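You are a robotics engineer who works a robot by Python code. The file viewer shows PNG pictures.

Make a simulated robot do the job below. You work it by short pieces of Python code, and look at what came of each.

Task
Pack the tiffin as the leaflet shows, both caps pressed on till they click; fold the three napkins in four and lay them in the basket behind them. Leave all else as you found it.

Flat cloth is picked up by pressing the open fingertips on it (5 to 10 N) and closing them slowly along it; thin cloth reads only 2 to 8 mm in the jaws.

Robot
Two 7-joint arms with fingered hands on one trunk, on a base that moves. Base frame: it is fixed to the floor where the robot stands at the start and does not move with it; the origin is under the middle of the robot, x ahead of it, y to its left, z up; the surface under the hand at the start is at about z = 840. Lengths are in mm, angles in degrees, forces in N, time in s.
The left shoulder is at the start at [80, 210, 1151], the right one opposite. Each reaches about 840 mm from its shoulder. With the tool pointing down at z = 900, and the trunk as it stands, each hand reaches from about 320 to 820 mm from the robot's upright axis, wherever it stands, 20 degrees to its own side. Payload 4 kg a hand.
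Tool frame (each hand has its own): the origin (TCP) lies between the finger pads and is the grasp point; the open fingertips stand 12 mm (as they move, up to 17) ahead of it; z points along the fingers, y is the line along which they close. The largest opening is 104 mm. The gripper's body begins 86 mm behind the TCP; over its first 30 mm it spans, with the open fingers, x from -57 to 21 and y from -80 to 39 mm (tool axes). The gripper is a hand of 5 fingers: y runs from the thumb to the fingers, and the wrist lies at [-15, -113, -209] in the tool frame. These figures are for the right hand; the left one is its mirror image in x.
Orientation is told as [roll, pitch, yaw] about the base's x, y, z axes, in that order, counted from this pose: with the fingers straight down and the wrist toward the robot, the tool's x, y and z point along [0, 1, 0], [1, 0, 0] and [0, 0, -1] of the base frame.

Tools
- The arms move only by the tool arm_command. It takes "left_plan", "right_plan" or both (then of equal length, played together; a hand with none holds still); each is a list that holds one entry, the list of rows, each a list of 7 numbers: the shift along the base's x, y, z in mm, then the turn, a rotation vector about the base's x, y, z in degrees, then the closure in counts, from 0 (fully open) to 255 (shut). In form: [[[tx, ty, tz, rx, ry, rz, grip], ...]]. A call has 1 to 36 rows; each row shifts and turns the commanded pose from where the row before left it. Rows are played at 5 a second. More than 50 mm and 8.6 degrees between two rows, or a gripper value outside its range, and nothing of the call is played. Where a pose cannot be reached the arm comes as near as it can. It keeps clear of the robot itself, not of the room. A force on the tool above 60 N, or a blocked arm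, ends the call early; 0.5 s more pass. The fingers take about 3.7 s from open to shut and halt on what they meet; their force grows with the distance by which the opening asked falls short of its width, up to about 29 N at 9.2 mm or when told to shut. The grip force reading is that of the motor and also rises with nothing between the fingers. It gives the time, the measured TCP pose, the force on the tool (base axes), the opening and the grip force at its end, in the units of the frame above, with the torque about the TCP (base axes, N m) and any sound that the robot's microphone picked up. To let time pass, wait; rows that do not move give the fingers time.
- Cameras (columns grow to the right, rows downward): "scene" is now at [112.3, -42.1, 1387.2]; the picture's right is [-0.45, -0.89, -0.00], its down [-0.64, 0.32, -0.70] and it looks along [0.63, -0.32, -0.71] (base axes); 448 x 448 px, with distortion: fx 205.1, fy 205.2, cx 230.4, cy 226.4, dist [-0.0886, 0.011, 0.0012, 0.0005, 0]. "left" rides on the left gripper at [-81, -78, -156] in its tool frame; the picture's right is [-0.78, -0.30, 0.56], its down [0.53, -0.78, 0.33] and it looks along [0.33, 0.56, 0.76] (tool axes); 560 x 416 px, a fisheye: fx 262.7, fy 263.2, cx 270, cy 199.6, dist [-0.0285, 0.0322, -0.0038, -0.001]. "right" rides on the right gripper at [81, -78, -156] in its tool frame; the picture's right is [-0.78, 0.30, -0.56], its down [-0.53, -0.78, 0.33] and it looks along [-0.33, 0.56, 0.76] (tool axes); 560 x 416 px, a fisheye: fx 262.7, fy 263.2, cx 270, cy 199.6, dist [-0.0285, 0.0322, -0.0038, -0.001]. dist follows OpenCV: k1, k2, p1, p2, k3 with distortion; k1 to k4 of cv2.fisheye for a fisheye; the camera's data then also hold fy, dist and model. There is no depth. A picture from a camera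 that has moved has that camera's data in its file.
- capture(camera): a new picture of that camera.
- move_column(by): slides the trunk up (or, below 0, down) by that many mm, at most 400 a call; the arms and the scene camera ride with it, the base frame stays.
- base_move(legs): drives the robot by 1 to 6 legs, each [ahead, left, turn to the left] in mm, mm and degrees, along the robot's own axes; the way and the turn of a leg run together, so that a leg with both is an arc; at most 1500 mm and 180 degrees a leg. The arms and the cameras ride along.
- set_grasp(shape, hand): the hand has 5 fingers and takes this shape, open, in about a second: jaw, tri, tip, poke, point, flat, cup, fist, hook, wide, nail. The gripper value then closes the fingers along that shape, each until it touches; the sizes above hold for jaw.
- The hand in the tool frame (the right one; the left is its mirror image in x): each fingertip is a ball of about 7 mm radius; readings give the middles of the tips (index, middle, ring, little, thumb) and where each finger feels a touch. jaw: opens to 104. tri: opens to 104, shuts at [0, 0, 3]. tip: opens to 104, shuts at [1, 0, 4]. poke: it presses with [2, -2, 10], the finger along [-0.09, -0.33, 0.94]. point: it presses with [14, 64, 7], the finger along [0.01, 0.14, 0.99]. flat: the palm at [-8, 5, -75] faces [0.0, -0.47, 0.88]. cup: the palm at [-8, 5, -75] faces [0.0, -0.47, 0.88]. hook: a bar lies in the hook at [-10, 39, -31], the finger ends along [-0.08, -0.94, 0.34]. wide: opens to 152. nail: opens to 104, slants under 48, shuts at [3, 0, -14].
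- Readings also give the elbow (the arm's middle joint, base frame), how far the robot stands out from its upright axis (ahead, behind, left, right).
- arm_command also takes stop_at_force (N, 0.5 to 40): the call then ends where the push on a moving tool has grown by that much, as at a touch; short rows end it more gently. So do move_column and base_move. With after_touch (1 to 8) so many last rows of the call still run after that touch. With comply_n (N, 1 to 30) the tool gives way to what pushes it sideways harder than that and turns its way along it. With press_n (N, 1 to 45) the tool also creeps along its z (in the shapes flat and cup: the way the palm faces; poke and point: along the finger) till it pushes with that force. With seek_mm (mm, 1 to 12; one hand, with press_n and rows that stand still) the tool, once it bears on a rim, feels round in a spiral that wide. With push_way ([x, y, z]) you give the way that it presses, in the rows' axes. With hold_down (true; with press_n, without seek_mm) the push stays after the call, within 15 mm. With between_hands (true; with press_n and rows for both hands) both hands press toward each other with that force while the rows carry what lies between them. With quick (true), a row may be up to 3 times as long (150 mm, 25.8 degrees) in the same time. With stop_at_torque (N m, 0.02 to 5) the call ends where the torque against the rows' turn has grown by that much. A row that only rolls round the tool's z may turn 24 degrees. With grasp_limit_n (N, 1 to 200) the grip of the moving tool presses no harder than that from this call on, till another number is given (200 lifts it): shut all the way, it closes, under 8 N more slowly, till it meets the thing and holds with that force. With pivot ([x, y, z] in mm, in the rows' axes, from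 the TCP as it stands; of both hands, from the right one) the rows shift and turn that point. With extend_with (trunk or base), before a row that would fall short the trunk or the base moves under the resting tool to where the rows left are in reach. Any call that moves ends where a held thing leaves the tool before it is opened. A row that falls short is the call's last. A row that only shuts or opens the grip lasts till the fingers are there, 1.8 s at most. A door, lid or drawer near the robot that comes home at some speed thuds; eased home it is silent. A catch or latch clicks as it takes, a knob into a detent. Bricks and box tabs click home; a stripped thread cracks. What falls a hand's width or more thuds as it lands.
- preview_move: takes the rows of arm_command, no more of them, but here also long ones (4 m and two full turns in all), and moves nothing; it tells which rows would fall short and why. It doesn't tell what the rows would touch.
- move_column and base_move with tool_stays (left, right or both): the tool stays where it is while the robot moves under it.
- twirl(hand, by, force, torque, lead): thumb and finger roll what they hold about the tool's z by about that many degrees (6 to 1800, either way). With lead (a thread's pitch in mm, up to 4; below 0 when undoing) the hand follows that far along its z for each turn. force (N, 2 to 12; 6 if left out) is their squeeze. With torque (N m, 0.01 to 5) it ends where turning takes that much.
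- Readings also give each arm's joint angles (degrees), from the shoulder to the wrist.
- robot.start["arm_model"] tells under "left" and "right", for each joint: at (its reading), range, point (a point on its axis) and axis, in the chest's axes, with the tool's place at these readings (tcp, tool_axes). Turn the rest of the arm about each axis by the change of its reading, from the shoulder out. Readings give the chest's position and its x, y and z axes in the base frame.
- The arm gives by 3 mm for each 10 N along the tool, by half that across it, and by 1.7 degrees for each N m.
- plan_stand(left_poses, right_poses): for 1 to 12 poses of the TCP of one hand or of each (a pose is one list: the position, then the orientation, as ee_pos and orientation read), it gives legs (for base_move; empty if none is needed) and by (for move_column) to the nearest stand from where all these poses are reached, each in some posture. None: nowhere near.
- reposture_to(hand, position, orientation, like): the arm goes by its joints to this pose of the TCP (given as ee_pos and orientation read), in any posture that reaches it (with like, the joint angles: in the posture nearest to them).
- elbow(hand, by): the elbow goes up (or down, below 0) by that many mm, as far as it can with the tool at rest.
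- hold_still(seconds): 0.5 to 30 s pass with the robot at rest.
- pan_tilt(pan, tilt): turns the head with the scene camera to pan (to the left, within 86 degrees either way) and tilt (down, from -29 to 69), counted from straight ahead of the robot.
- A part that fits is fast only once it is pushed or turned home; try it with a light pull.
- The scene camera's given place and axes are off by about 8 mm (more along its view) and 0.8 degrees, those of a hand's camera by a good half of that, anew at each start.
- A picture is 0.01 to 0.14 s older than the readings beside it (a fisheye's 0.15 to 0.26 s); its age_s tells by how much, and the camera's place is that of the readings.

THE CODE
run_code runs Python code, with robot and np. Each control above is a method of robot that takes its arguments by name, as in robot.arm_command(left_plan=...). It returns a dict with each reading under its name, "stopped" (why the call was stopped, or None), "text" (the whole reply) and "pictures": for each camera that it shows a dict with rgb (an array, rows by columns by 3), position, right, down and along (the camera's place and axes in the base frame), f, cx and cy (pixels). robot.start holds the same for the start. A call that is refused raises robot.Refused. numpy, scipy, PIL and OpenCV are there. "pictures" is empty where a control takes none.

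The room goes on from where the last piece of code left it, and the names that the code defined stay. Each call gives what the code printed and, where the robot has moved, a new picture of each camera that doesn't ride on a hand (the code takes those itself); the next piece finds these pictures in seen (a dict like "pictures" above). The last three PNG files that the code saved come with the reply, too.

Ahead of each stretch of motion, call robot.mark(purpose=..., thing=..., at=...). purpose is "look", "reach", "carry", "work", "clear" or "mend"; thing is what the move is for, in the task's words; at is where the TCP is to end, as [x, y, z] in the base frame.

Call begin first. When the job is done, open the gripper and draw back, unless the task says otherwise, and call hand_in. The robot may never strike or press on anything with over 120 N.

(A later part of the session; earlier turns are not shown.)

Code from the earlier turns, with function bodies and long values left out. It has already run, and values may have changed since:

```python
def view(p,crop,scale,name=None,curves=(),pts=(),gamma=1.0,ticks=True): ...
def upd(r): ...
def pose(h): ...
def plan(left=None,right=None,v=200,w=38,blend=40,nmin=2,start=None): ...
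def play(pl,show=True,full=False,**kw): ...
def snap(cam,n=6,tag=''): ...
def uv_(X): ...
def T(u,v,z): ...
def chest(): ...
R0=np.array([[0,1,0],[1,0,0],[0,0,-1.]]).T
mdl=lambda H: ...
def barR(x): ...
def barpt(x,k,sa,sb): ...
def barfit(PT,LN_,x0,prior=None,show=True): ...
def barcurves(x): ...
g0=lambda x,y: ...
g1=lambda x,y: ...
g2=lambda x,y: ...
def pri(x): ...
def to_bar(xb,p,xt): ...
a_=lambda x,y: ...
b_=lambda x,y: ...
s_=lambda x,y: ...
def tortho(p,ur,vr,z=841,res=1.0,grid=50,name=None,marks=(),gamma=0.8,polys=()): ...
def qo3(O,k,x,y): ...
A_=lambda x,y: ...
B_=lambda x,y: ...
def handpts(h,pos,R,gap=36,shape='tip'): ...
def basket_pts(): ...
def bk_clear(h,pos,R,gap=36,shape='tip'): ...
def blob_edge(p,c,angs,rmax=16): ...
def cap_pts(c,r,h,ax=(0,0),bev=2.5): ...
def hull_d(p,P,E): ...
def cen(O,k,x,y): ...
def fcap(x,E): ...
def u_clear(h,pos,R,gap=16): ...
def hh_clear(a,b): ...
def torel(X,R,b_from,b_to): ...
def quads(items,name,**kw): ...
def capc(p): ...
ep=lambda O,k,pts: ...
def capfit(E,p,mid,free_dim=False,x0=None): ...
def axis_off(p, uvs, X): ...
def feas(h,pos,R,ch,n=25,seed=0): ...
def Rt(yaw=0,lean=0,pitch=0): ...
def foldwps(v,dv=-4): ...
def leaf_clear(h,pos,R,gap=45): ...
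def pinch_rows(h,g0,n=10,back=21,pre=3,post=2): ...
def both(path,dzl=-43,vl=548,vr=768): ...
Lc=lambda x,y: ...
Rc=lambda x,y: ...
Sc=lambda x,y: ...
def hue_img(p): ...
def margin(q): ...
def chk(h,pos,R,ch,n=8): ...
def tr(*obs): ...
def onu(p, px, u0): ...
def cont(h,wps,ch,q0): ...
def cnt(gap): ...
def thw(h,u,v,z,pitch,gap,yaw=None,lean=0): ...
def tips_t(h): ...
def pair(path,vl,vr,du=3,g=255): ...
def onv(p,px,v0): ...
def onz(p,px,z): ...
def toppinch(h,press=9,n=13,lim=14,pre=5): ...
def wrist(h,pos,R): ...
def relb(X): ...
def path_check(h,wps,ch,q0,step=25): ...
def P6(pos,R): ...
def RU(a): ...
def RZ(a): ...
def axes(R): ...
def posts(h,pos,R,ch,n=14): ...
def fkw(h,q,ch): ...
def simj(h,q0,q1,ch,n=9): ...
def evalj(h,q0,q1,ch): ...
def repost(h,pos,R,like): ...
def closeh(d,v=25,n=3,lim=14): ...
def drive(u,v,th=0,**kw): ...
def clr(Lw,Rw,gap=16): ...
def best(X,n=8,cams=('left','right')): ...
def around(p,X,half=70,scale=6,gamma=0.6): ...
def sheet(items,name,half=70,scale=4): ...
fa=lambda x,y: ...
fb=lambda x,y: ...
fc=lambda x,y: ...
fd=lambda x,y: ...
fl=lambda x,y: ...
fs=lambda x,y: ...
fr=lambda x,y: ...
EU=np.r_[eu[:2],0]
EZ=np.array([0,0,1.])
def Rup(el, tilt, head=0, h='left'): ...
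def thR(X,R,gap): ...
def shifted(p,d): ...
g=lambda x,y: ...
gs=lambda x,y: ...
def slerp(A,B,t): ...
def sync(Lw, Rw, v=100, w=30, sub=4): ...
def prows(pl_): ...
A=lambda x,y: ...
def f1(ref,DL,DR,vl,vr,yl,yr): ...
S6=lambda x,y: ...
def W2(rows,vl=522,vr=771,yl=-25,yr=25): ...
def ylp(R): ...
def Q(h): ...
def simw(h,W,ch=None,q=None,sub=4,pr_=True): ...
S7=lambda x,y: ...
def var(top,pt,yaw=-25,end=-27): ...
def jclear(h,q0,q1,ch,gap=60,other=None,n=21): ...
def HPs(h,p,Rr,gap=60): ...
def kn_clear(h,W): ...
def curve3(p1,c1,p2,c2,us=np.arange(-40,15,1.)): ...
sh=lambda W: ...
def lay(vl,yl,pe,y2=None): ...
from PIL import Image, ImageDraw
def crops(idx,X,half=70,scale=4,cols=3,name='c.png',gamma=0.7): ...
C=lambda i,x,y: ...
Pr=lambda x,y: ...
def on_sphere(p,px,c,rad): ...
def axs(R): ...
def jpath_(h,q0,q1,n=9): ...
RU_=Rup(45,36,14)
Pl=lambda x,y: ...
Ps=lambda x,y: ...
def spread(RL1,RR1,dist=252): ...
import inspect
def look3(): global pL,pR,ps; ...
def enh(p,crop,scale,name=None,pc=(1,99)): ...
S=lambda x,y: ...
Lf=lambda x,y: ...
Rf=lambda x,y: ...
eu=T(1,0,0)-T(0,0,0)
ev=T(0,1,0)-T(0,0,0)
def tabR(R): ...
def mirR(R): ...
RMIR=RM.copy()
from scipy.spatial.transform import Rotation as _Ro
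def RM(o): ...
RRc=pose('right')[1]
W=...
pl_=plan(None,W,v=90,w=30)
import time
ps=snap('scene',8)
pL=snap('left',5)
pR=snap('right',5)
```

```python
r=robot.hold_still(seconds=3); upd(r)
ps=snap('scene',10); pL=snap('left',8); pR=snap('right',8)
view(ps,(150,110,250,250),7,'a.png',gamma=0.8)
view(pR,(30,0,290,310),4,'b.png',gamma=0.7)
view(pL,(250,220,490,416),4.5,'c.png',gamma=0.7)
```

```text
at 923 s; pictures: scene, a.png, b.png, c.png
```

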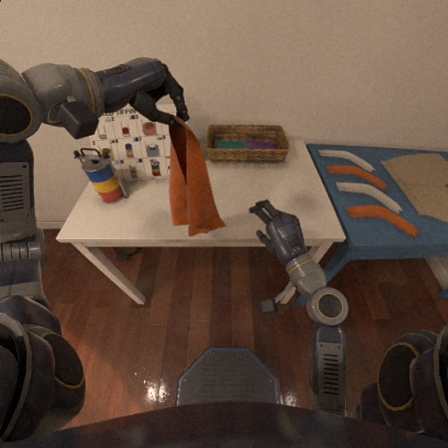

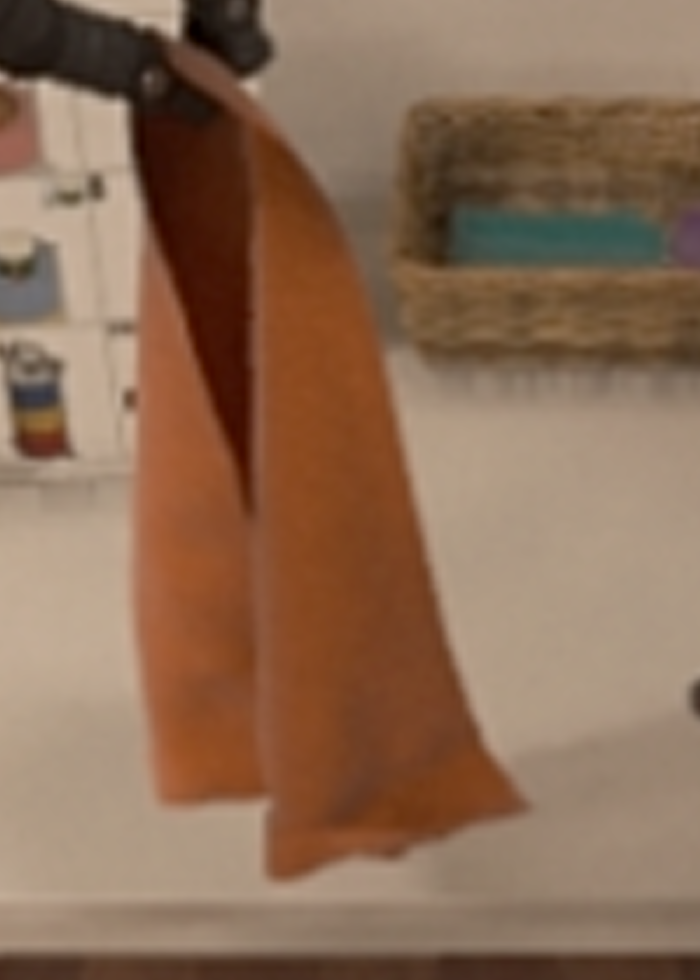

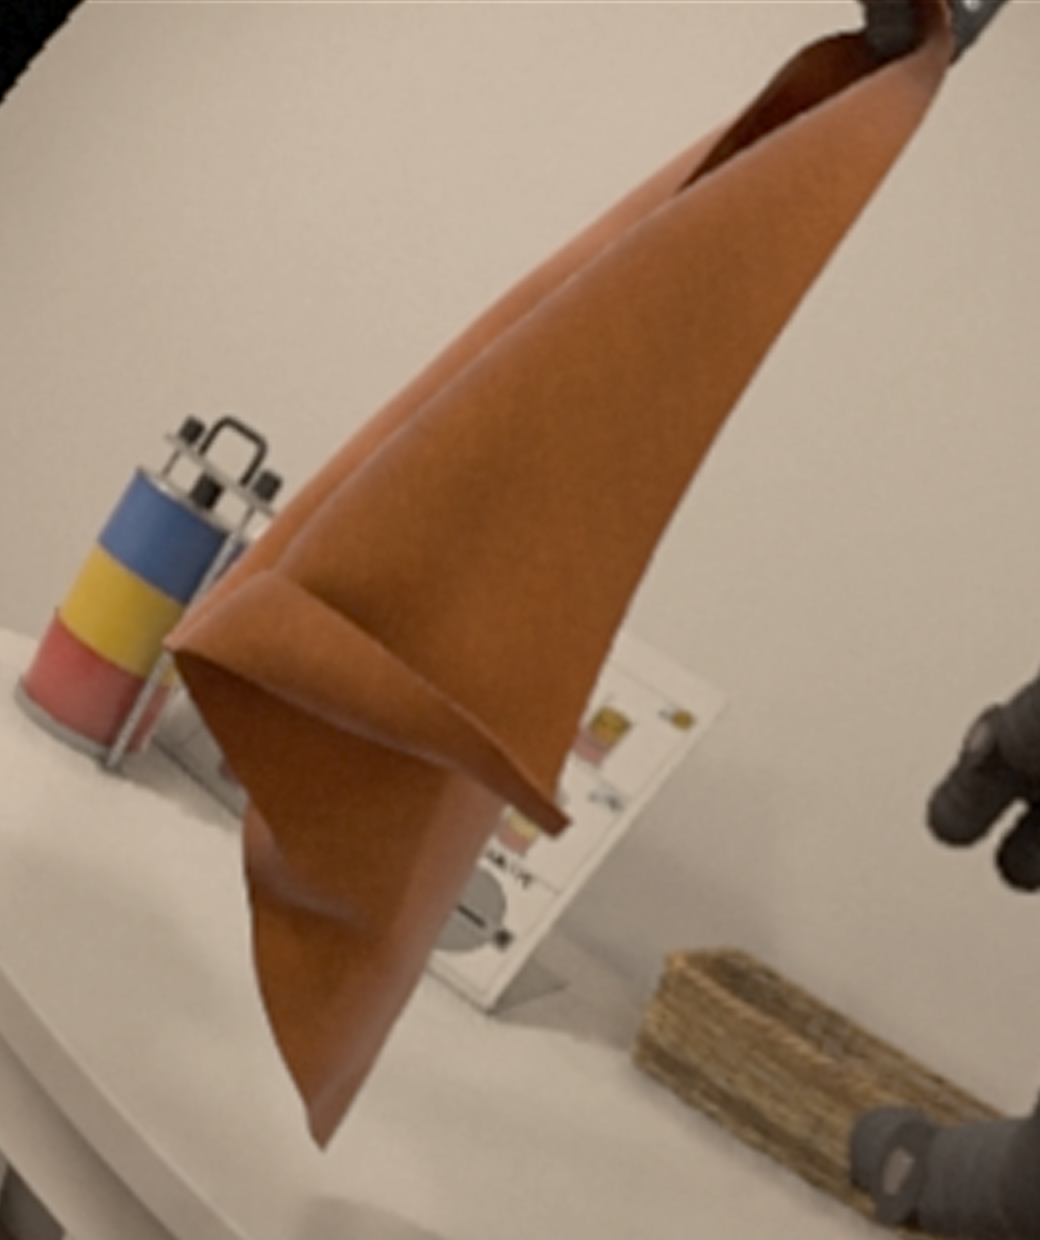

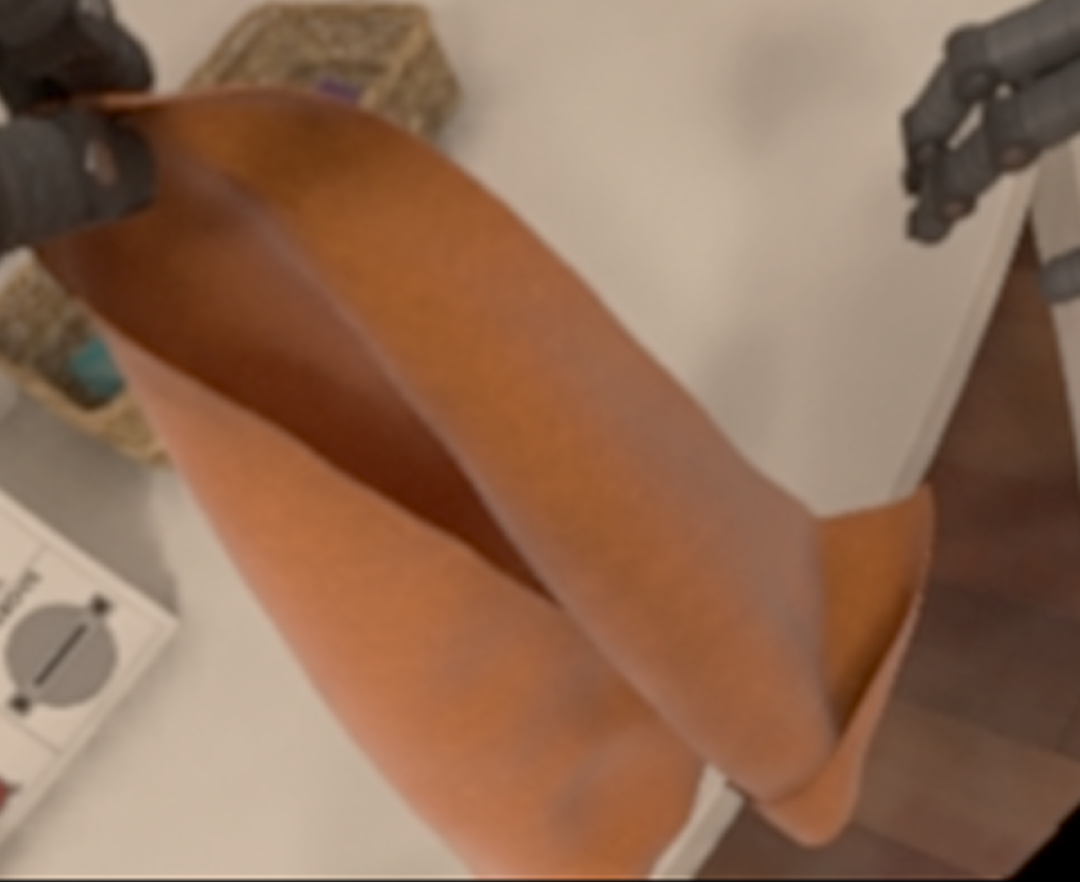

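```python
S=lambda x,y:(150+x/7,110+y/7); Rf=lambda x,y:(30+x/4,y/4); Lf=lambda x,y:(250+x/4.5,220+y/4.5)
print('tip',tr((ps,S(532,806)),(pR,Rf(570,823)),(pL,Lf(930,486))))
print('junction',tr((ps,S(480,742)),(pL,Lf(820,520))))
print('cuff left',tr((ps,S(272,880)),(pR,Rf(170,648)),(pL,Lf(820,843))))
print('bottom',tr((ps,S(395,853)),(pR,Rf(322,1148))))
hemL=[Lf(*q) for q in [(280,90),(400,130),(520,220),(640,340),(750,465),(820,520),(870,508),(930,486)]]
hemR=[Rf(*q) for q in [(945,70),(880,180),(790,320),(715,440),(650,555),(600,670),(565,760),(552,810),(555,835),(570,823)]]
hemS=[S(*q) for q in [(260,110),(340,210),(385,350),(420,520),(455,680),(480,742),(532,806)]]
print('hem L-R');[print(x) for x in curve3(pL,hemL,pR,hemR)]
print('hem L-S');[print(x) for x in curve3(pL,hemL,ps,hemS)]
cufR=[Rf(*q) for q in [(570,823),(520,760),(460,705),(380,650),(275,572)]]
cufL=[Lf(*q) for q in [(932,490),(925,570),(890,650),(840,740),(800,785),(760,805)]]
print('cuff hem');[print(x) for x in curve3(pR,cufR,pL,cufL)]
ridR=[Rf(*q) for q in [(800,115),(680,195),(540,320),(420,415),(290,560)]]
ridL=[Lf(*q) for q in [(230,185),(330,290),(440,440),(540,585),(640,700),(750,800)]]
print('ridge');[print(x) for x in curve3(pR,ridR,pL,ridL)]
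print(np.round(uv_(pR['position'])),np.round(uv_(pL['position'])))
Image.fromarray(np.hstack([enh(pR,(60,125,190,235),6),enh(pL,(380,306,480,416),6)])).save('a.png')
```

```text
tip (array([ -83.1,  638.2, 1033.4]), [array([0.3, 0.7]), array([-0.9, -1.1]), array([-1.2, -0.7])])
junction (array([ -60.2,  617.2, 1042.3]), [array([-0.4,  0.6]), array([-0.5, -1.3])])
cuff left (array([-101.3,  541.2, 1012.9]), [array([-0.6,  0.3]), array([0.8, 0.4]), array([ 0.2, -0.8])])
bottom (array([  9.7, 574.5, 883.3]), [array([ 1.2, -1. ]), array([-4. , -0.7])])
hem L-R
(array([ -44.,  579., 1261.]), np.float64(0.3))
(array([ -55.,  586., 1244.]), np.float64(0.8))
(array([ -58.,  594., 1211.]), np.float64(1.1))
(array([ -57.,  601., 1159.]), np.float64(0.8))
(array([ -54.,  610., 1083.]), np.float64(0.5))
(array([ -55.,  621., 1030.]), np.float64(2.0))
(array([ -69.,  628., 1031.]), np.float64(1.2))
(array([ -88.,  634., 1042.]), np.float64(0.0))
hem L-S
(array([ -50.,  576., 1265.]), np.float64(0.9))
(array([ -50.,  588., 1240.]), np.float64(0.1))
(array([ -53.,  596., 1207.]), np.float64(0.2))
(array([ -57.,  601., 1160.]), np.float64(0.9))
(array([ -57.,  608., 1090.]), np.float64(1.0))
(array([ -49.,  626., 1014.]), np.float64(0.2))
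(array([ -59.,  637., 1006.]), np.float64(0.0))
(array([ -86.,  636., 1040.]), np.float64(1.6))
cuff hem
(array([ -85.,  639., 1033.]), np.float64(3.2))
(array([ -91.,  627., 1038.]), np.float64(0.8))
(array([ -97.,  612., 1040.]), np.float64(0.8))
(array([ -99.,  591., 1040.]), np.float64(0.2))
(array([ -97.,  553., 1040.]), np.float64(0.2))
ridge
(array([ -52.,  558., 1218.]), np.float64(0.0))
(array([ -58.,  552., 1175.]), np.float64(0.6))
(array([ -63.,  546., 1125.]), np.float64(0.2))
(array([ -72.,  542., 1088.]), np.float64(1.0))
(array([ -81.,  541., 1042.]), np.float64(1.2))
[-270.  716. 1057.] [-205.  509. 1352.]
at 923 s; pictures: a.png
```

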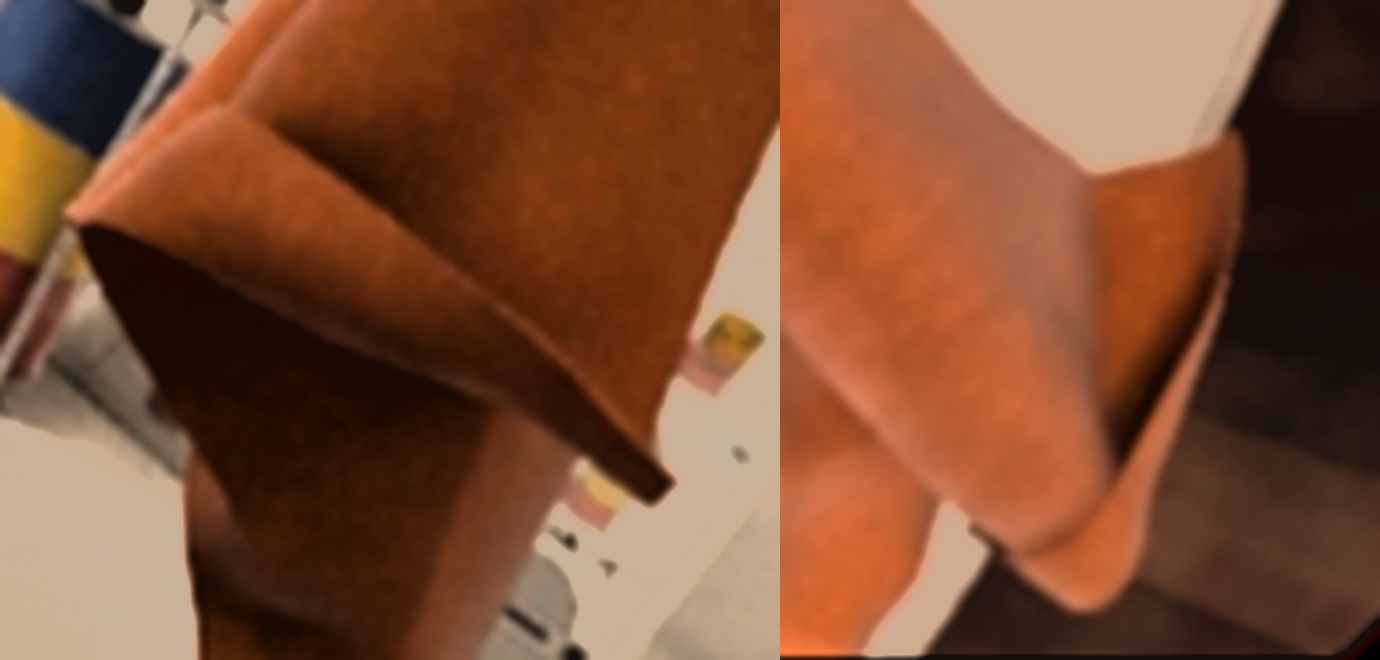

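```python
def Rside(head,el,roll):
    # fingers point 'head' deg left of +u, rising by el; roll=0: y horizontal toward far/right side, roll>0: y tips downward
    f=RZ(head)@EU; z=np.cos(np.radians(el))*f+np.sin(np.radians(el))*EZ
    y0=RZ(head-90)@EU; up=np.cross(y0,z); 
    y=np.cos(np.radians(roll))*y0-np.sin(np.radians(roll))*up
    return np.column_stack([np.cross(y,z),y,z])
ch=chest()
Pp=T(-64,612,1027)
for head,el,roll in [(90,0,45),(75,0,45),(60,0,45),(60,15,45),(45,10,50),(75,15,35),(60,-15,45),(75,-20,45),(45,-10,60),(30,0,70)]:
    R=Rside(head,el,roll)
    o=simw('right',[(T(-85,700,1035),slerp(pose('right')[1],R,0.4),0),(Pp-70*R[:,2],slerp(pose('right')[1],R,0.8),0),(Pp-45*R[:,2],R,0),(Pp,R,0)],pr_=False)
    print(head,el,roll,axs(R).tolist(),[ (np.round(q).tolist(),round(float(e),1),int(margin(q))) for q,e in o[-2:]])
```

```text
90 0 45 [[0.71, -0.0, 0.71], [0.71, -0.0, -0.71], [0.0, -1.0, 0.0]] [([52.0, 19.0, -59.0, 113.0, 63.0, -72.0, 87.0], 0.0, 34), ([44.0, 20.0, -61.0, 112.0, 57.0, -66.0, 95.0], 0.0, 34)]
75 0 45 [[0.68, 0.18, 0.71], [0.68, 0.18, -0.71], [0.26, -0.97, 0.0]] [([94.0, -38.0, -78.0, 124.0, 23.0, -91.0, 60.0], 0.0, 13), ([90.0, -42.0, -82.0, 121.0, 17.0, -83.0, 62.0], 0.0, 17)]
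60 0 45 [[0.61, 0.35, 0.71], [0.61, 0.35, -0.71], [0.5, -0.87, 0.0]] [([80.0, -64.0, -63.0, 131.0, 10.0, -72.0, 47.0], 0.0, 2), ([78.0, -64.0, -70.0, 125.0, 4.0, -63.0, 52.0], 0.0, 2)]
60 15 45 [[0.52, 0.51, 0.68], [0.7, 0.2, -0.68], [0.48, -0.84, 0.26]] [([69.0, -50.0, -50.0, 123.0, 42.0, -63.0, 48.0], 0.0, 15), ([72.0, -54.0, -60.0, 120.0, 34.0, -58.0, 50.0], 0.0, 12)]
45 10 50 [[0.46, 0.62, 0.63], [0.55, 0.36, -0.75], [0.7, -0.7, 0.17]] [([58.0, -64.0, -53.0, 128.0, 25.0, -40.0, 57.0], 0.0, 2), ([64.0, -64.0, -63.0, 122.0, 14.0, -37.0, 63.0], 0.0, 2)]
75 15 35 [[0.5, 0.35, 0.79], [0.83, 0.07, -0.55], [0.25, -0.93, 0.26]] [([58.0, -22.0, -49.0, 116.0, 59.0, -62.0, 53.0], 0.0, 31), ([59.0, -20.0, -61.0, 114.0, 52.0, -53.0, 60.0], 0.0, 32)]
60 -15 45 [[0.7, 0.2, 0.68], [0.52, 0.51, -0.68], [0.48, -0.84, -0.26]] [([82.0, -64.0, -84.0, 133.0, -22.0, -76.0, 59.0], 0.0, 2), ([80.0, -64.0, -86.0, 125.0, -25.0, -69.0, 65.0], 0.0, 2)]
75 -20 45 [[0.75, -0.05, 0.66], [0.62, 0.42, -0.66], [0.24, -0.91, -0.34]] [([101.0, -64.0, -94.0, 127.0, -23.0, -98.0, 44.0], 0.0, 2), ([94.0, -64.0, -92.0, 121.0, -23.0, -88.0, 49.0], 0.0, 2)]
45 -10 60 [[0.67, 0.55, 0.49], [0.25, 0.46, -0.85], [0.7, -0.7, -0.17]] [([70.0, -64.0, -85.0, 133.0, -33.0, -67.0, 94.0], 0.0, 2), ([74.0, -64.0, -88.0, 123.0, -36.0, -63.0, 98.0], 0.0, 2)]
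30 0 70 [[0.47, 0.81, 0.34], [0.17, 0.3, -0.94], [0.87, -0.5, 0.0]] [([54.0, -64.0, -76.0, 130.0, -36.0, -46.0, 125.0], 0.0, 2), ([65.0, -64.0, -82.0, 122.0, -38.0, -47.0, 124.0], 0.0, 2)]
at 923 s; pictures: none, as the robot has not moved
```

```python
RG2=Rside(80,12,42); RRc=pose('right')[1]
W=[(T(-82,703,1035),slerp(RRc,RG2,0.45),cnt(46)),(Pp-68*RG2[:,2],slerp(RRc,RG2,0.85),cnt(44)),(Pp-50*RG2[:,2],RG2,cnt(42))]
_=simw('right',W+[(Pp,RG2,0)])
pl_=plan(None,W,v=120,w=38); print(len(pl_['right']))
if prows(pl_):
    robot.mark(purpose='reach',thing='orange napkin: its free corner',at=[float(x) for x in Pp])
    r=play(pl_,full=True)
ps=snap('scene',10); pL=snap('left',8); pR=snap('right',8)
view(ps,(160,160,290,270),7,'a.png',gamma=0.8)
view(pR,(60,60,400,400),3,'b.png',gamma=0.7,pts=[Pp])
view(pL,(340,230,530,416),5,'c.png',gamma=0.7,pts=[Pp])
print(np.round(tips_t('right')))
```

```text
right [ -82.  703. 1035.] [ 52. -19. -44. 131.  42. -58.   8.] err 0.0 margin 16.0
right [ -76.  678. 1013.] [ 60. -12. -51. 119.  53. -69.  52.] err 0.0 margin 28.0
right [ -72.  660. 1017.] [ 62. -10. -55. 115.  59. -70.  68.] err 0.0 margin 32.0
right [ -64.  612. 1027.] [ 58.  -4. -66. 114.  52. -58.  80.] err 0.0 margin 33.0
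20
every row is in reach
  > right joints allow a turn about the tool's z of: [130.0, -200.0]
right pos [252.9, -521.6, 1016.2] ori [106.1, 41.3, -12.9] F [-1.9, 1.5, -0.8] T [0.18, -0.3, -0.31] gap 42.6 gf 0.0
   tips [[8.8, 28.3, 4.6], [-9.0, 29.4, 3.6], [-26.1, -5.7, -55.9], [-35.9, -8.1, -62.0], [0.3, -28.6, 2.8]] 
    q [46.2, -8.2, -42.2, 115.9, 59.4, -66.7, 70.6] elbow [-182.0, -588.0, 917.0]
t 927.0 base [-168.8, -409.0, -13.6] chest [-167.0, -407.7, 1211.9]
[[ -45.  658. 1005.]
 [ -56.  654.  991.]
 [-103.  707.  990.]
 [-112.  710.  983.]
 [ -94.  658. 1036.]]
at 927 s; pictures: scene, a.png, b.png, c.png
```

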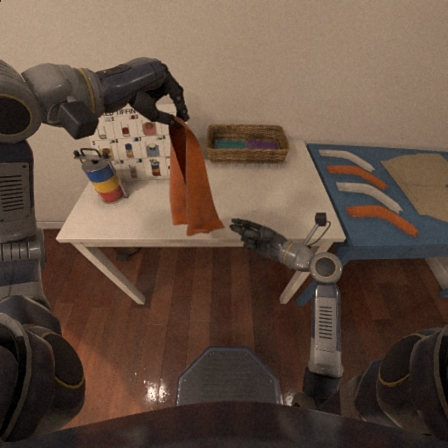

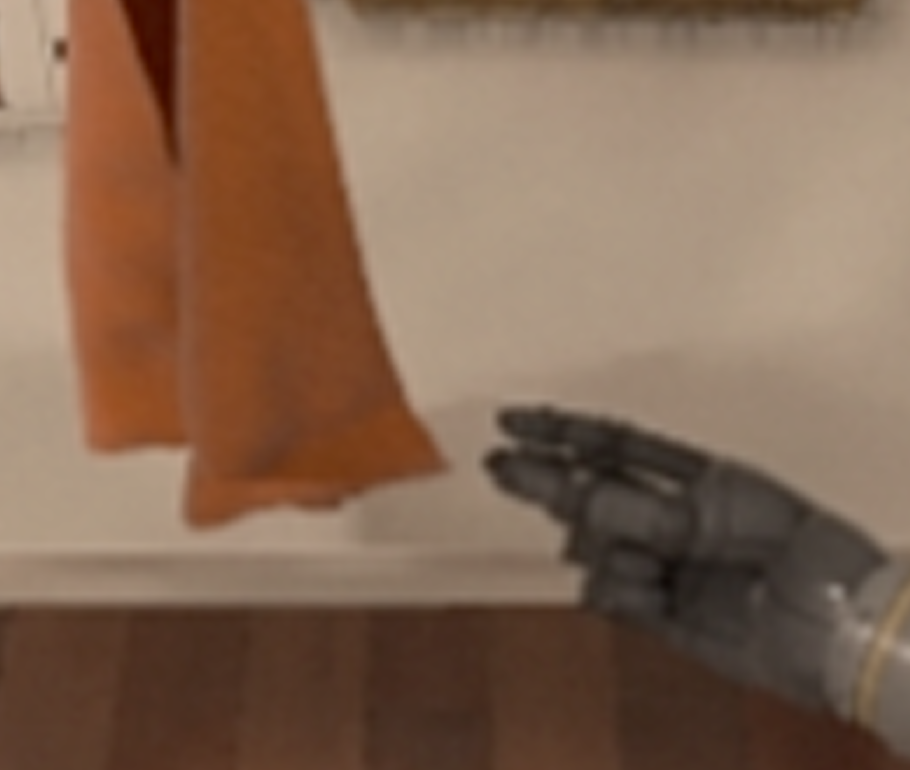

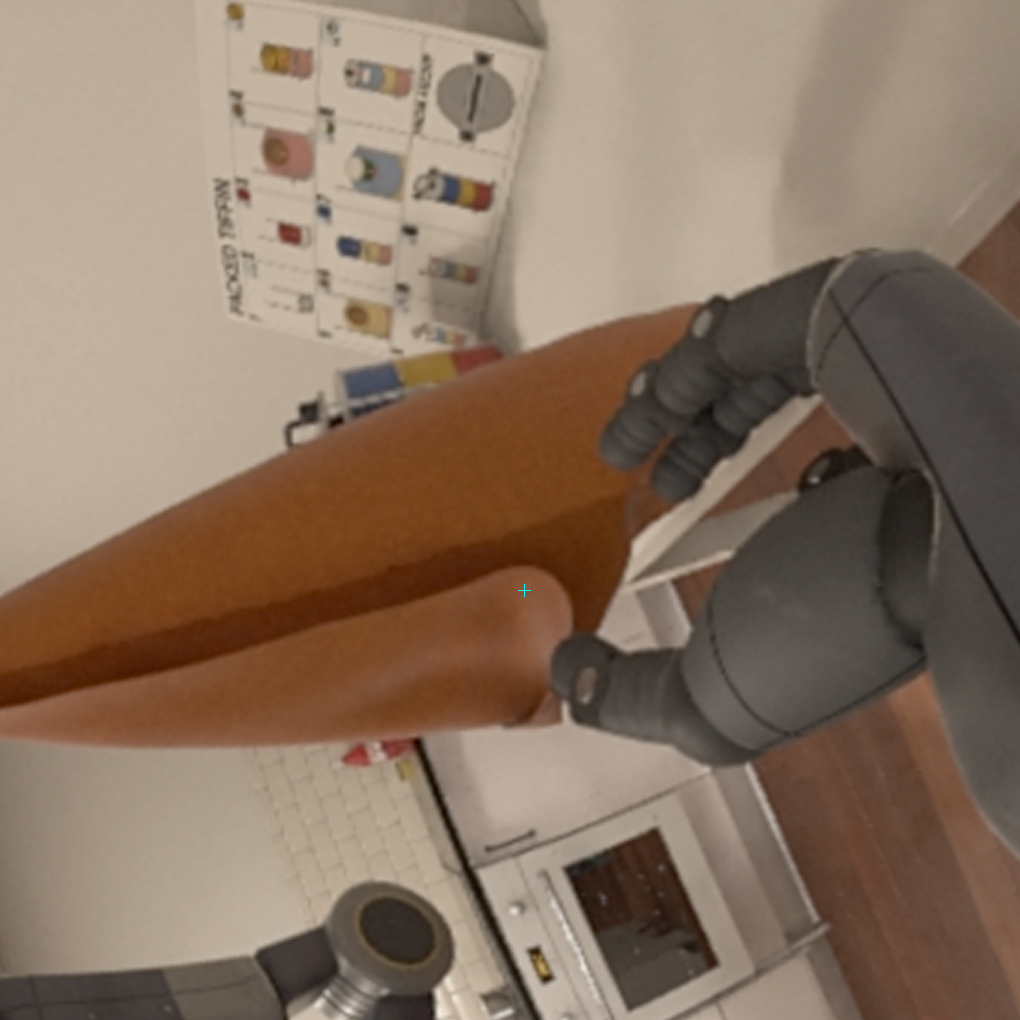

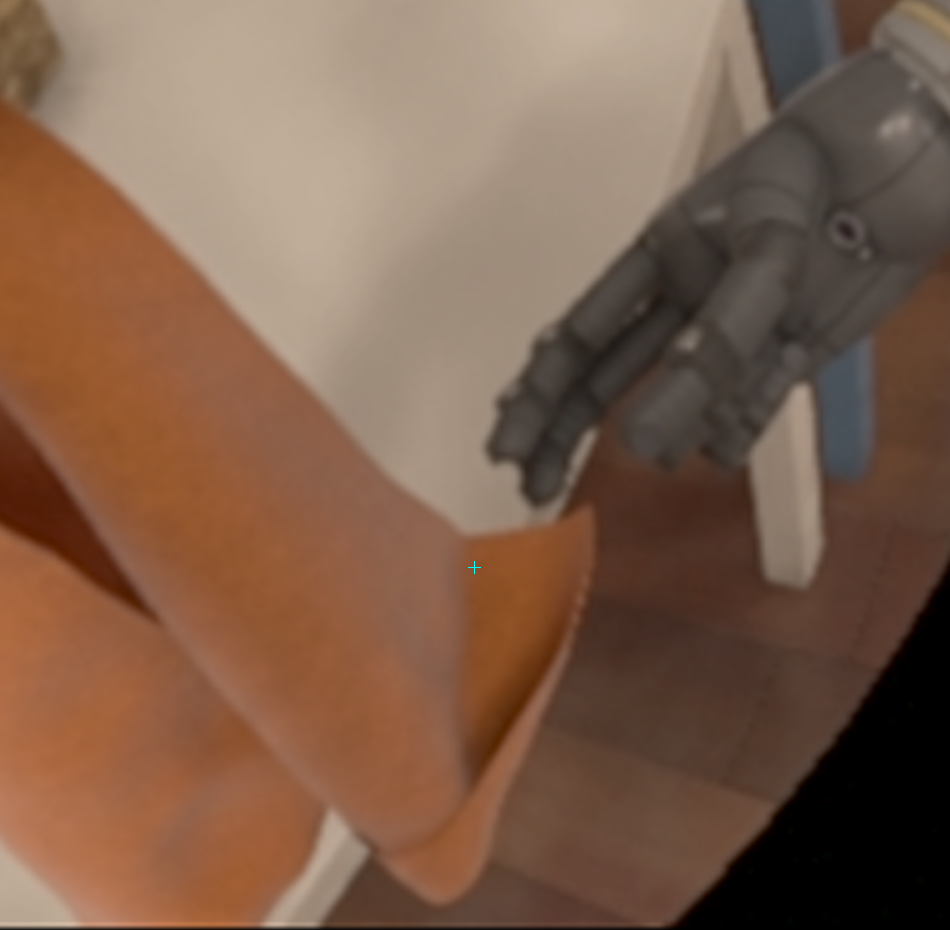

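```python
Rf=lambda x,y:(60+x/3,60+y/3); Lf=lambda x,y:(340+x/5,230+y/5); S=lambda x,y:(160+x/7,160+y/7)
hR=[Rf(*q) for q in [(150,672),(300,630),(400,602),(460,581),(500,569),(530,566),(555,578),(570,600),(573,630)]]
hL=[Lf(*q) for q in [(130,190),(250,320),(330,410),(390,478),(430,508),(465,535),(530,528),(565,518),(592,505)]]
hS=[S(*q) for q in [(310,0),(335,150),(365,290),(395,380),(415,420),(450,465)]]
print('R-L');[print(x) for x in curve3(pR,hR,pL,hL)]
print('R-S');[print(x) for x in curve3(pR,hR,ps,hS)]
print('tip',tr((ps,S(450,466)),(pL,Lf(592,505))))
view(pR,(190,220,280,320),10,'a.png',gamma=0.7);
```

```text
R-L
(array([ -57.,  602., 1140.]), np.float64(0.3))
(array([ -57.,  607., 1093.]), np.float64(0.9))
(array([ -57.,  612., 1063.]), np.float64(0.0))
(array([ -57.,  616., 1045.]), np.float64(0.3))
(array([ -57.,  618., 1033.]), np.float64(0.1))
(array([ -60.,  621., 1026.]), np.float64(0.2))
(array([ -66.,  626., 1022.]), np.float64(0.3))
(array([ -74.,  631., 1021.]), np.float64(0.4))
(array([ -82.,  634., 1025.]), np.float64(0.1))
R-S
(array([ -57.,  600., 1140.]), np.float64(1.0))
(array([ -56.,  605., 1093.]), np.float64(0.6))
(array([ -57.,  611., 1063.]), np.float64(0.5))
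(array([ -56.,  614., 1045.]), np.float64(0.2))
(array([ -57.,  617., 1033.]), np.float64(0.4))
(array([ -59.,  621., 1026.]), np.float64(0.3))
(array([ -66.,  627., 1022.]), np.float64(0.2))
(array([ -74.,  632., 1022.]), np.float64(0.3))
(array([ -81.,  633., 1026.]), np.float64(3.3))
tip (array([ -90.7,  632.9, 1039.4]), [array([-0.2,  0.3]), array([-0.3, -0.7])])
at 927 s; pictures: a.png
```

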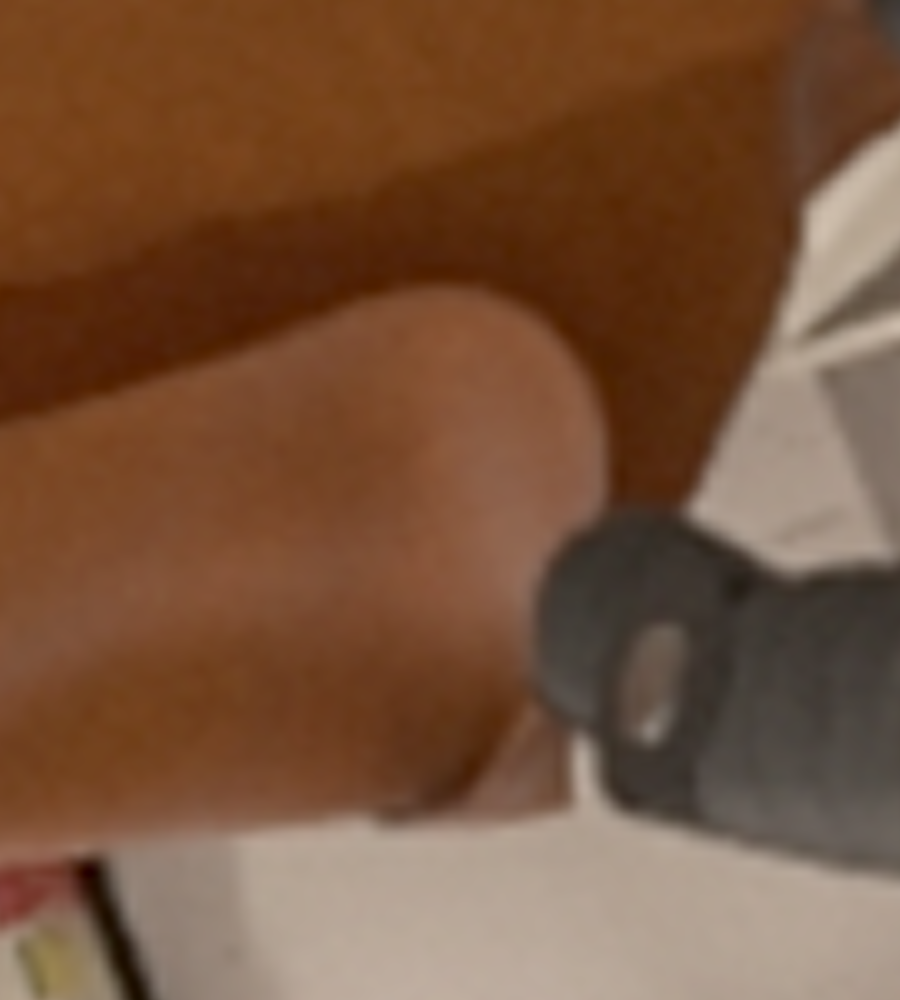

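```python
RG3=Rside(84,4,42)
W=[(T(-60,650,1025),slerp(RG2,RG3,0.6),cnt(35)),(T(-59,630,1026),RG3,cnt(34)),(T(-59,607,1026),RG3,cnt(34))]
pl_=plan(None,W,v=45,w=25,blend=6)
robot.mark(purpose='reach',thing='orange napkin: its free corner',at=[float(x) for x in T(-61,606,1020)])
r=play(pl_,full=True)
pL=snap('left',4); pR=snap('right',4)
view(pR,(160,150,340,330),5,'b.png',gamma=0.7)
view(pL,(380,270,520,400),7,'c.png',gamma=0.7)
print(np.round(tips_t('right')))
```

```text
> right joints allow a turn about the tool's z of: [120.0, -210.0]
right pos [278.5, -472.6, 1025.6] ori [95.6, 41.4, -15.5] F [0.7, 0.6, 0.4] T [-0.06, -0.14, 0.0] gap 34.9 gf 0.0
   tips [[7.9, 22.6, 3.7], [-8.7, 23.6, 3.8], [-26.1, -5.7, -55.9], [-35.9, -8.1, -62.0], [-0.3, -25.1, 3.0]] 
    q [39.9, 8.0, -54.6, 114.3, 48.8, -60.7, 89.4] elbow [-136.0, -665.0, 913.0]
t 929.3 base [-168.8, -409.0, -13.6] chest [-166.8, -407.8, 1212.0]
[[ -37.  605. 1017.]
 [ -47.  602. 1004.]
 [ -86.  659. 1006.]
 [ -95.  664. 1000.]
 [ -78.  603. 1042.]]
at 929 s; pictures: scene, b.png, c.png
```

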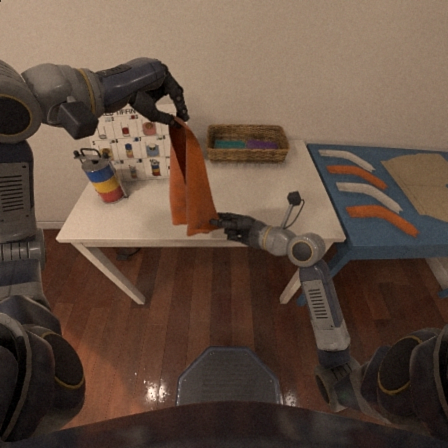

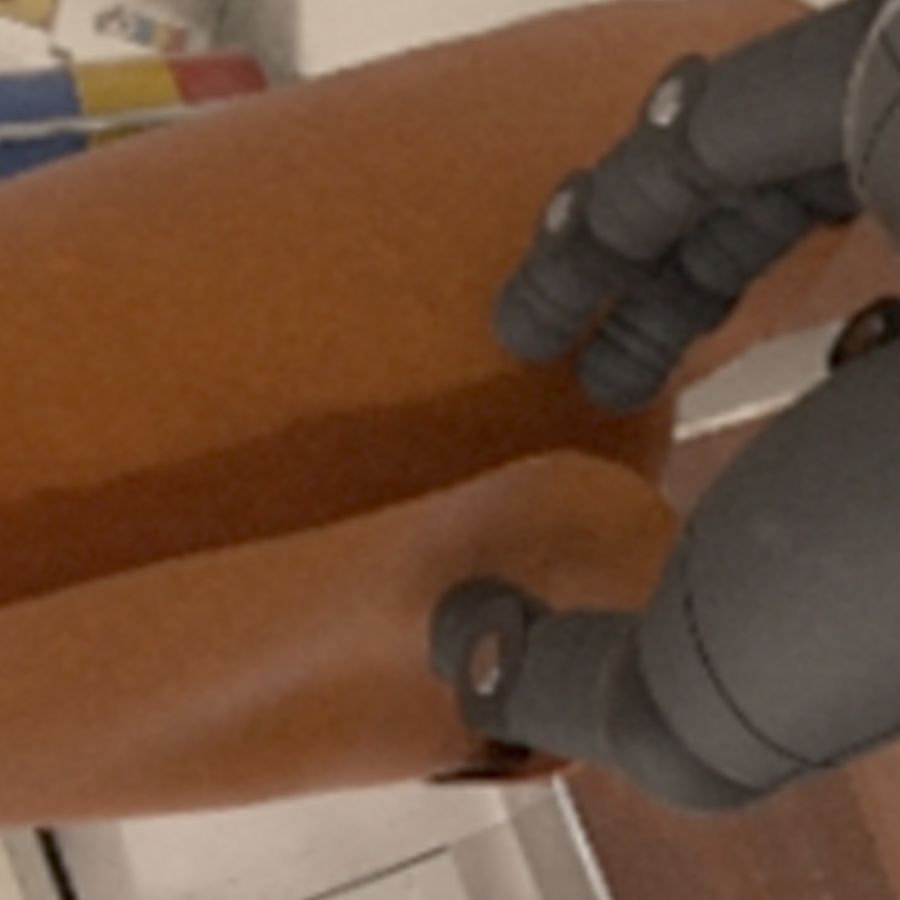

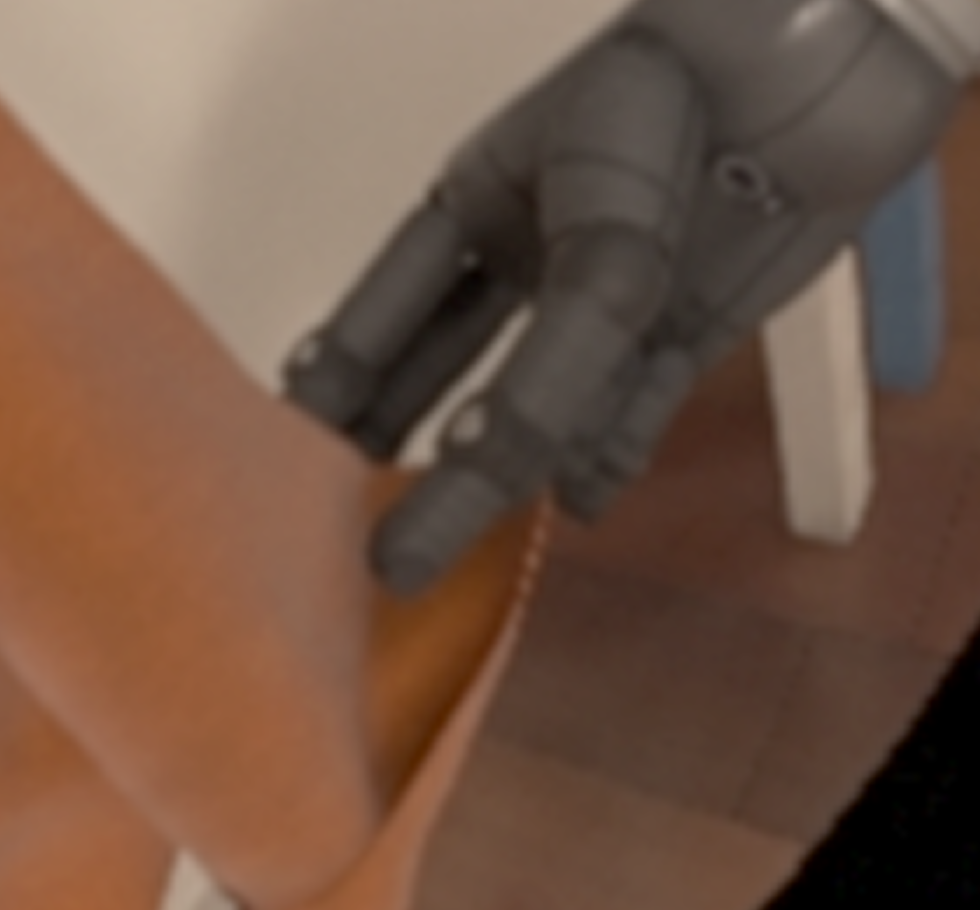

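```python
r=closeh({'right':[(T(-62,604,1020),RG3,200)]})
ps=snap('scene',6);pL=snap('left',4); pR=snap('right',4)
view(pR,(130,130,340,340),4.5,'b.png',gamma=0.7)
view(pL,(380,270,520,400),7,'c.png',gamma=0.7)
print(np.round(tips_t('right')), np.linalg.norm(pose('left')[0]-pose('right')[0]))
```

```text
> right joints allow a turn about the tool's z of: [120.0, -210.0]
right pos [276.6, -469.7, 1020.4] ori [95.5, 42.0, -15.6] F [1.0, 1.9, 1.1] T [-0.16, -0.13, -0.23] gap 0.0 gf 13.8
    right_mean force [0.97, 1.87, 1.2]
   tips [[10.6, 0.5, 4.1], [-11.8, -1.3, 2.2], [-25.0, -5.2, -63.4], [-36.0, -6.2, -68.7], [0.1, -4.2, 3.8]] 
    q [39.8, 6.8, -54.6, 114.1, 48.2, -60.7, 88.9] elbow [-140.0, -660.0, 913.0]
t 932.9 base [-168.8, -409.0, -13.6] chest [-166.8, -407.8, 1212.0]
[[ -54.  602. 1028.]
 [ -70.  601. 1013.]
 [ -88.  664. 1001.]
 [ -97.  668.  993.]
 [ -64.  600. 1024.]] 266.50579731030246
at 934 s; pictures: scene, b.png, c.png
```

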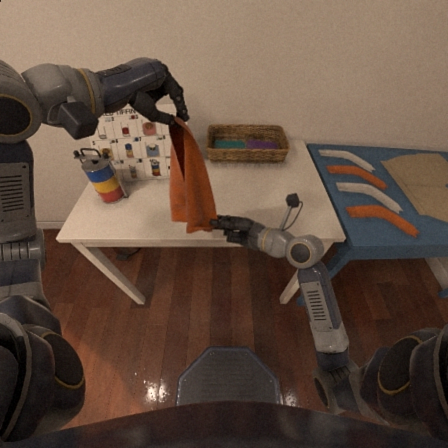

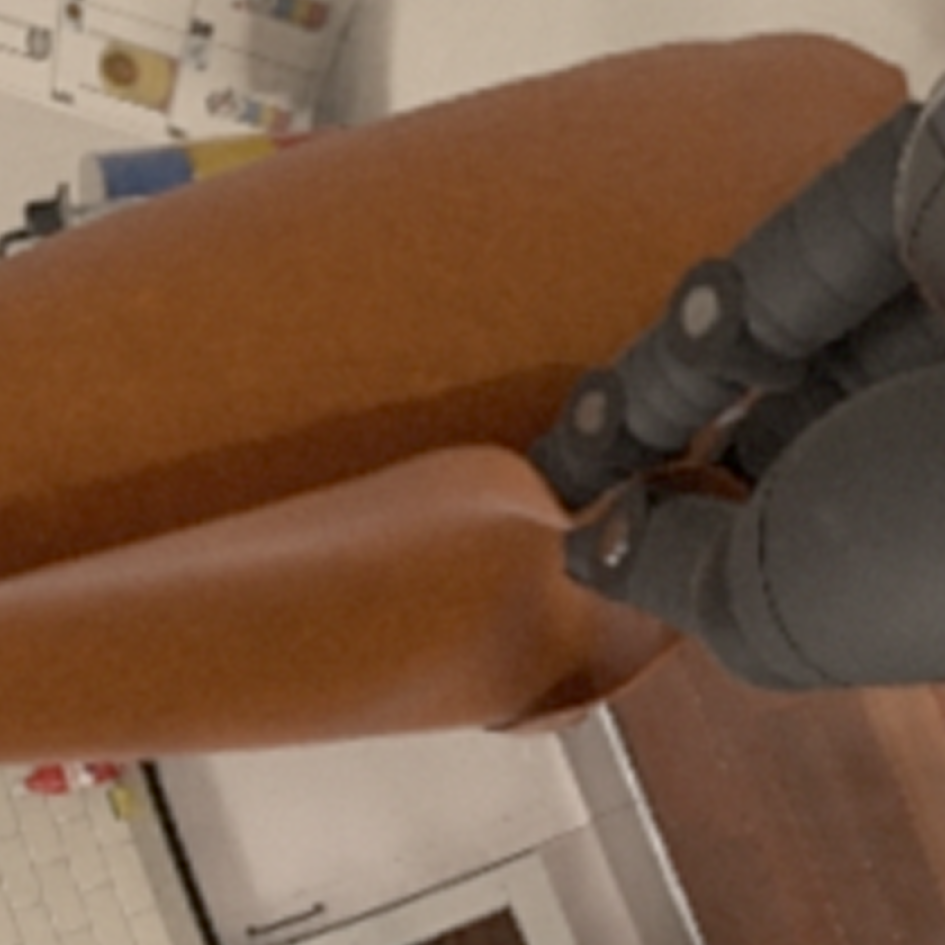

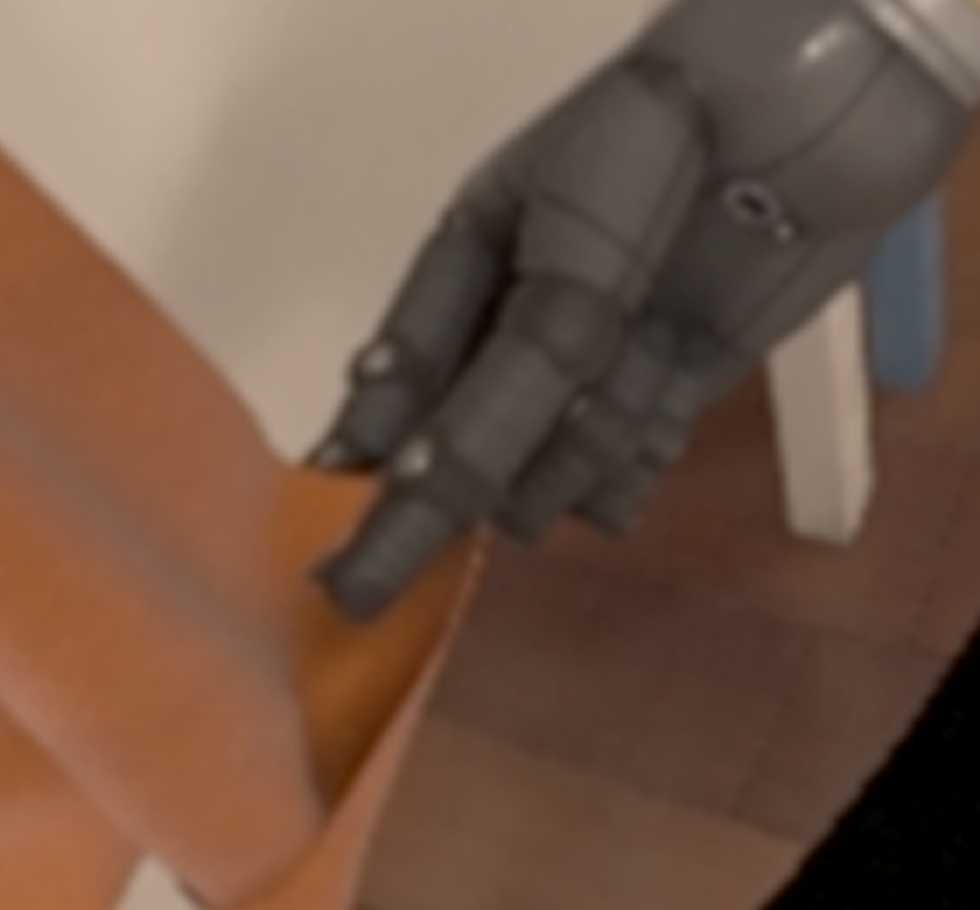

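```python
RLa=pose('left')[1]; RLb=Rt(-28,0,45); RRb=Rt(28,0,45)
Lw=[];Rw=[]
for ph,zl,vl,ur,t in[(30,1288,550,-56,0.2),(50,1282,538,-48,0.45),(70,1245,526,-40,0.72),(82,1205,521,-37,0.9),(90,1172,520,-36,1.0)]:
    d=262
    Lw.append((T(-30-6*t,vl,zl),slerp(RLa,RLb,t),255))
    Rw.append((T(ur,vl+d*np.sin(np.radians(ph)),zl-d*np.cos(np.radians(ph))),slerp(RG3,RRb,t),255))
_=simw('left',Lw);_=simw('right',Rw)
pl_=sync(Lw,Rw,v=110,w=34); print(len(pl_['left'])); ok=prows(pl_)
```

```text
left [ -31.  550. 1288.] [ 43.  77. -33. 114.  71. -76.  18.] err 0.0 margin 33.0
left [ -33.  538. 1282.] [ 45.  75. -33. 118.  67. -75.  20.] err 0.0 margin 29.0
left [ -34.  526. 1245.] [ 48.  66. -37. 125.  60. -73.  20.] err 0.0 margin 22.0
left [ -35.  521. 1205.] [ 52.  55. -43. 130.  52. -69.  18.] err 0.0 margin 17.0
left [ -36.  520. 1172.] [ 55.  45. -49. 133.  45. -66.  13.] err 0.0 margin 14.0
right [ -56.  681. 1061.] [ 47.  18. -50. 121.  53. -72.  74.] err 0.0 margin 26.0
right [ -48.  739. 1114.] [ 51.  35. -46. 124.  56. -76.  59.] err 0.0 margin 23.0
right [ -40.  772. 1155.] [ 54.  46. -45. 127.  55. -73.  39.] err 0.0 margin 20.0
right [ -37.  780. 1169.] [ 57.  47. -48. 130.  52. -67.  22.] err 0.0 margin 17.0
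right [ -36.  782. 1172.] [ 59.  46. -51. 132.  49. -63.  12.] err 0.0 margin 15.0
21
every row is in reach
at 934 s; pictures: scene
```

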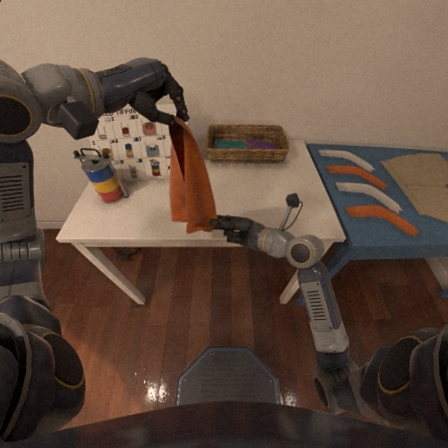

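```python
robot.mark(purpose='work',thing='orange napkin: spread it by two corners',at=[float(x) for x in Rw[-1][0]])
r=play(pl_,full=True)
time.sleep(1.5)
look3()
```

```text
> left joints allow a turn about the tool's z of: [210.0, -60.0]
  > right joints allow a turn about the tool's z of: [60.0, -210.0]
left pos [320.9, -394.7, 1172.0] ori [-0.2, -44.8, -41.3] F [-0.6, 3.7, 2.1] T [0.01, 0.33, -0.27] gap 0.0 gf 13.0
   tips [[-7.1, 2.3, 3.9], [7.1, 0.3, 4.4], [25.2, -4.6, -65.1], [37.1, -5.8, -71.4], [-0.3, -12.0, 3.5]] 
    q [54.7, 44.5, -48.2, 133.1, 45.9, -66.4, 12.8] elbow [99.0, -80.0, 988.0]
right pos [260.3, -649.5, 1172.3] ori [-0.1, -45.2, 14.6] F [1.5, 3.3, 0.3] T [-0.2, 0.19, -0.16] gap 0.0 gf 14.2
   tips [[10.8, 1.6, 4.1], [-13.5, -1.3, 3.0], [-24.8, -4.7, -66.9], [-36.6, -4.9, -70.0], [1.0, -1.1, 1.5]] 
    q [58.3, 45.9, -50.7, 132.6, 48.2, -63.5, 12.6] elbow [-92.0, -832.0, 994.0]
t 938.2 base [-168.8, -409.0, -13.6] chest [-167.2, -408.5, 1211.8]
at 948 s; pictures: scene, a.png, b.png
```

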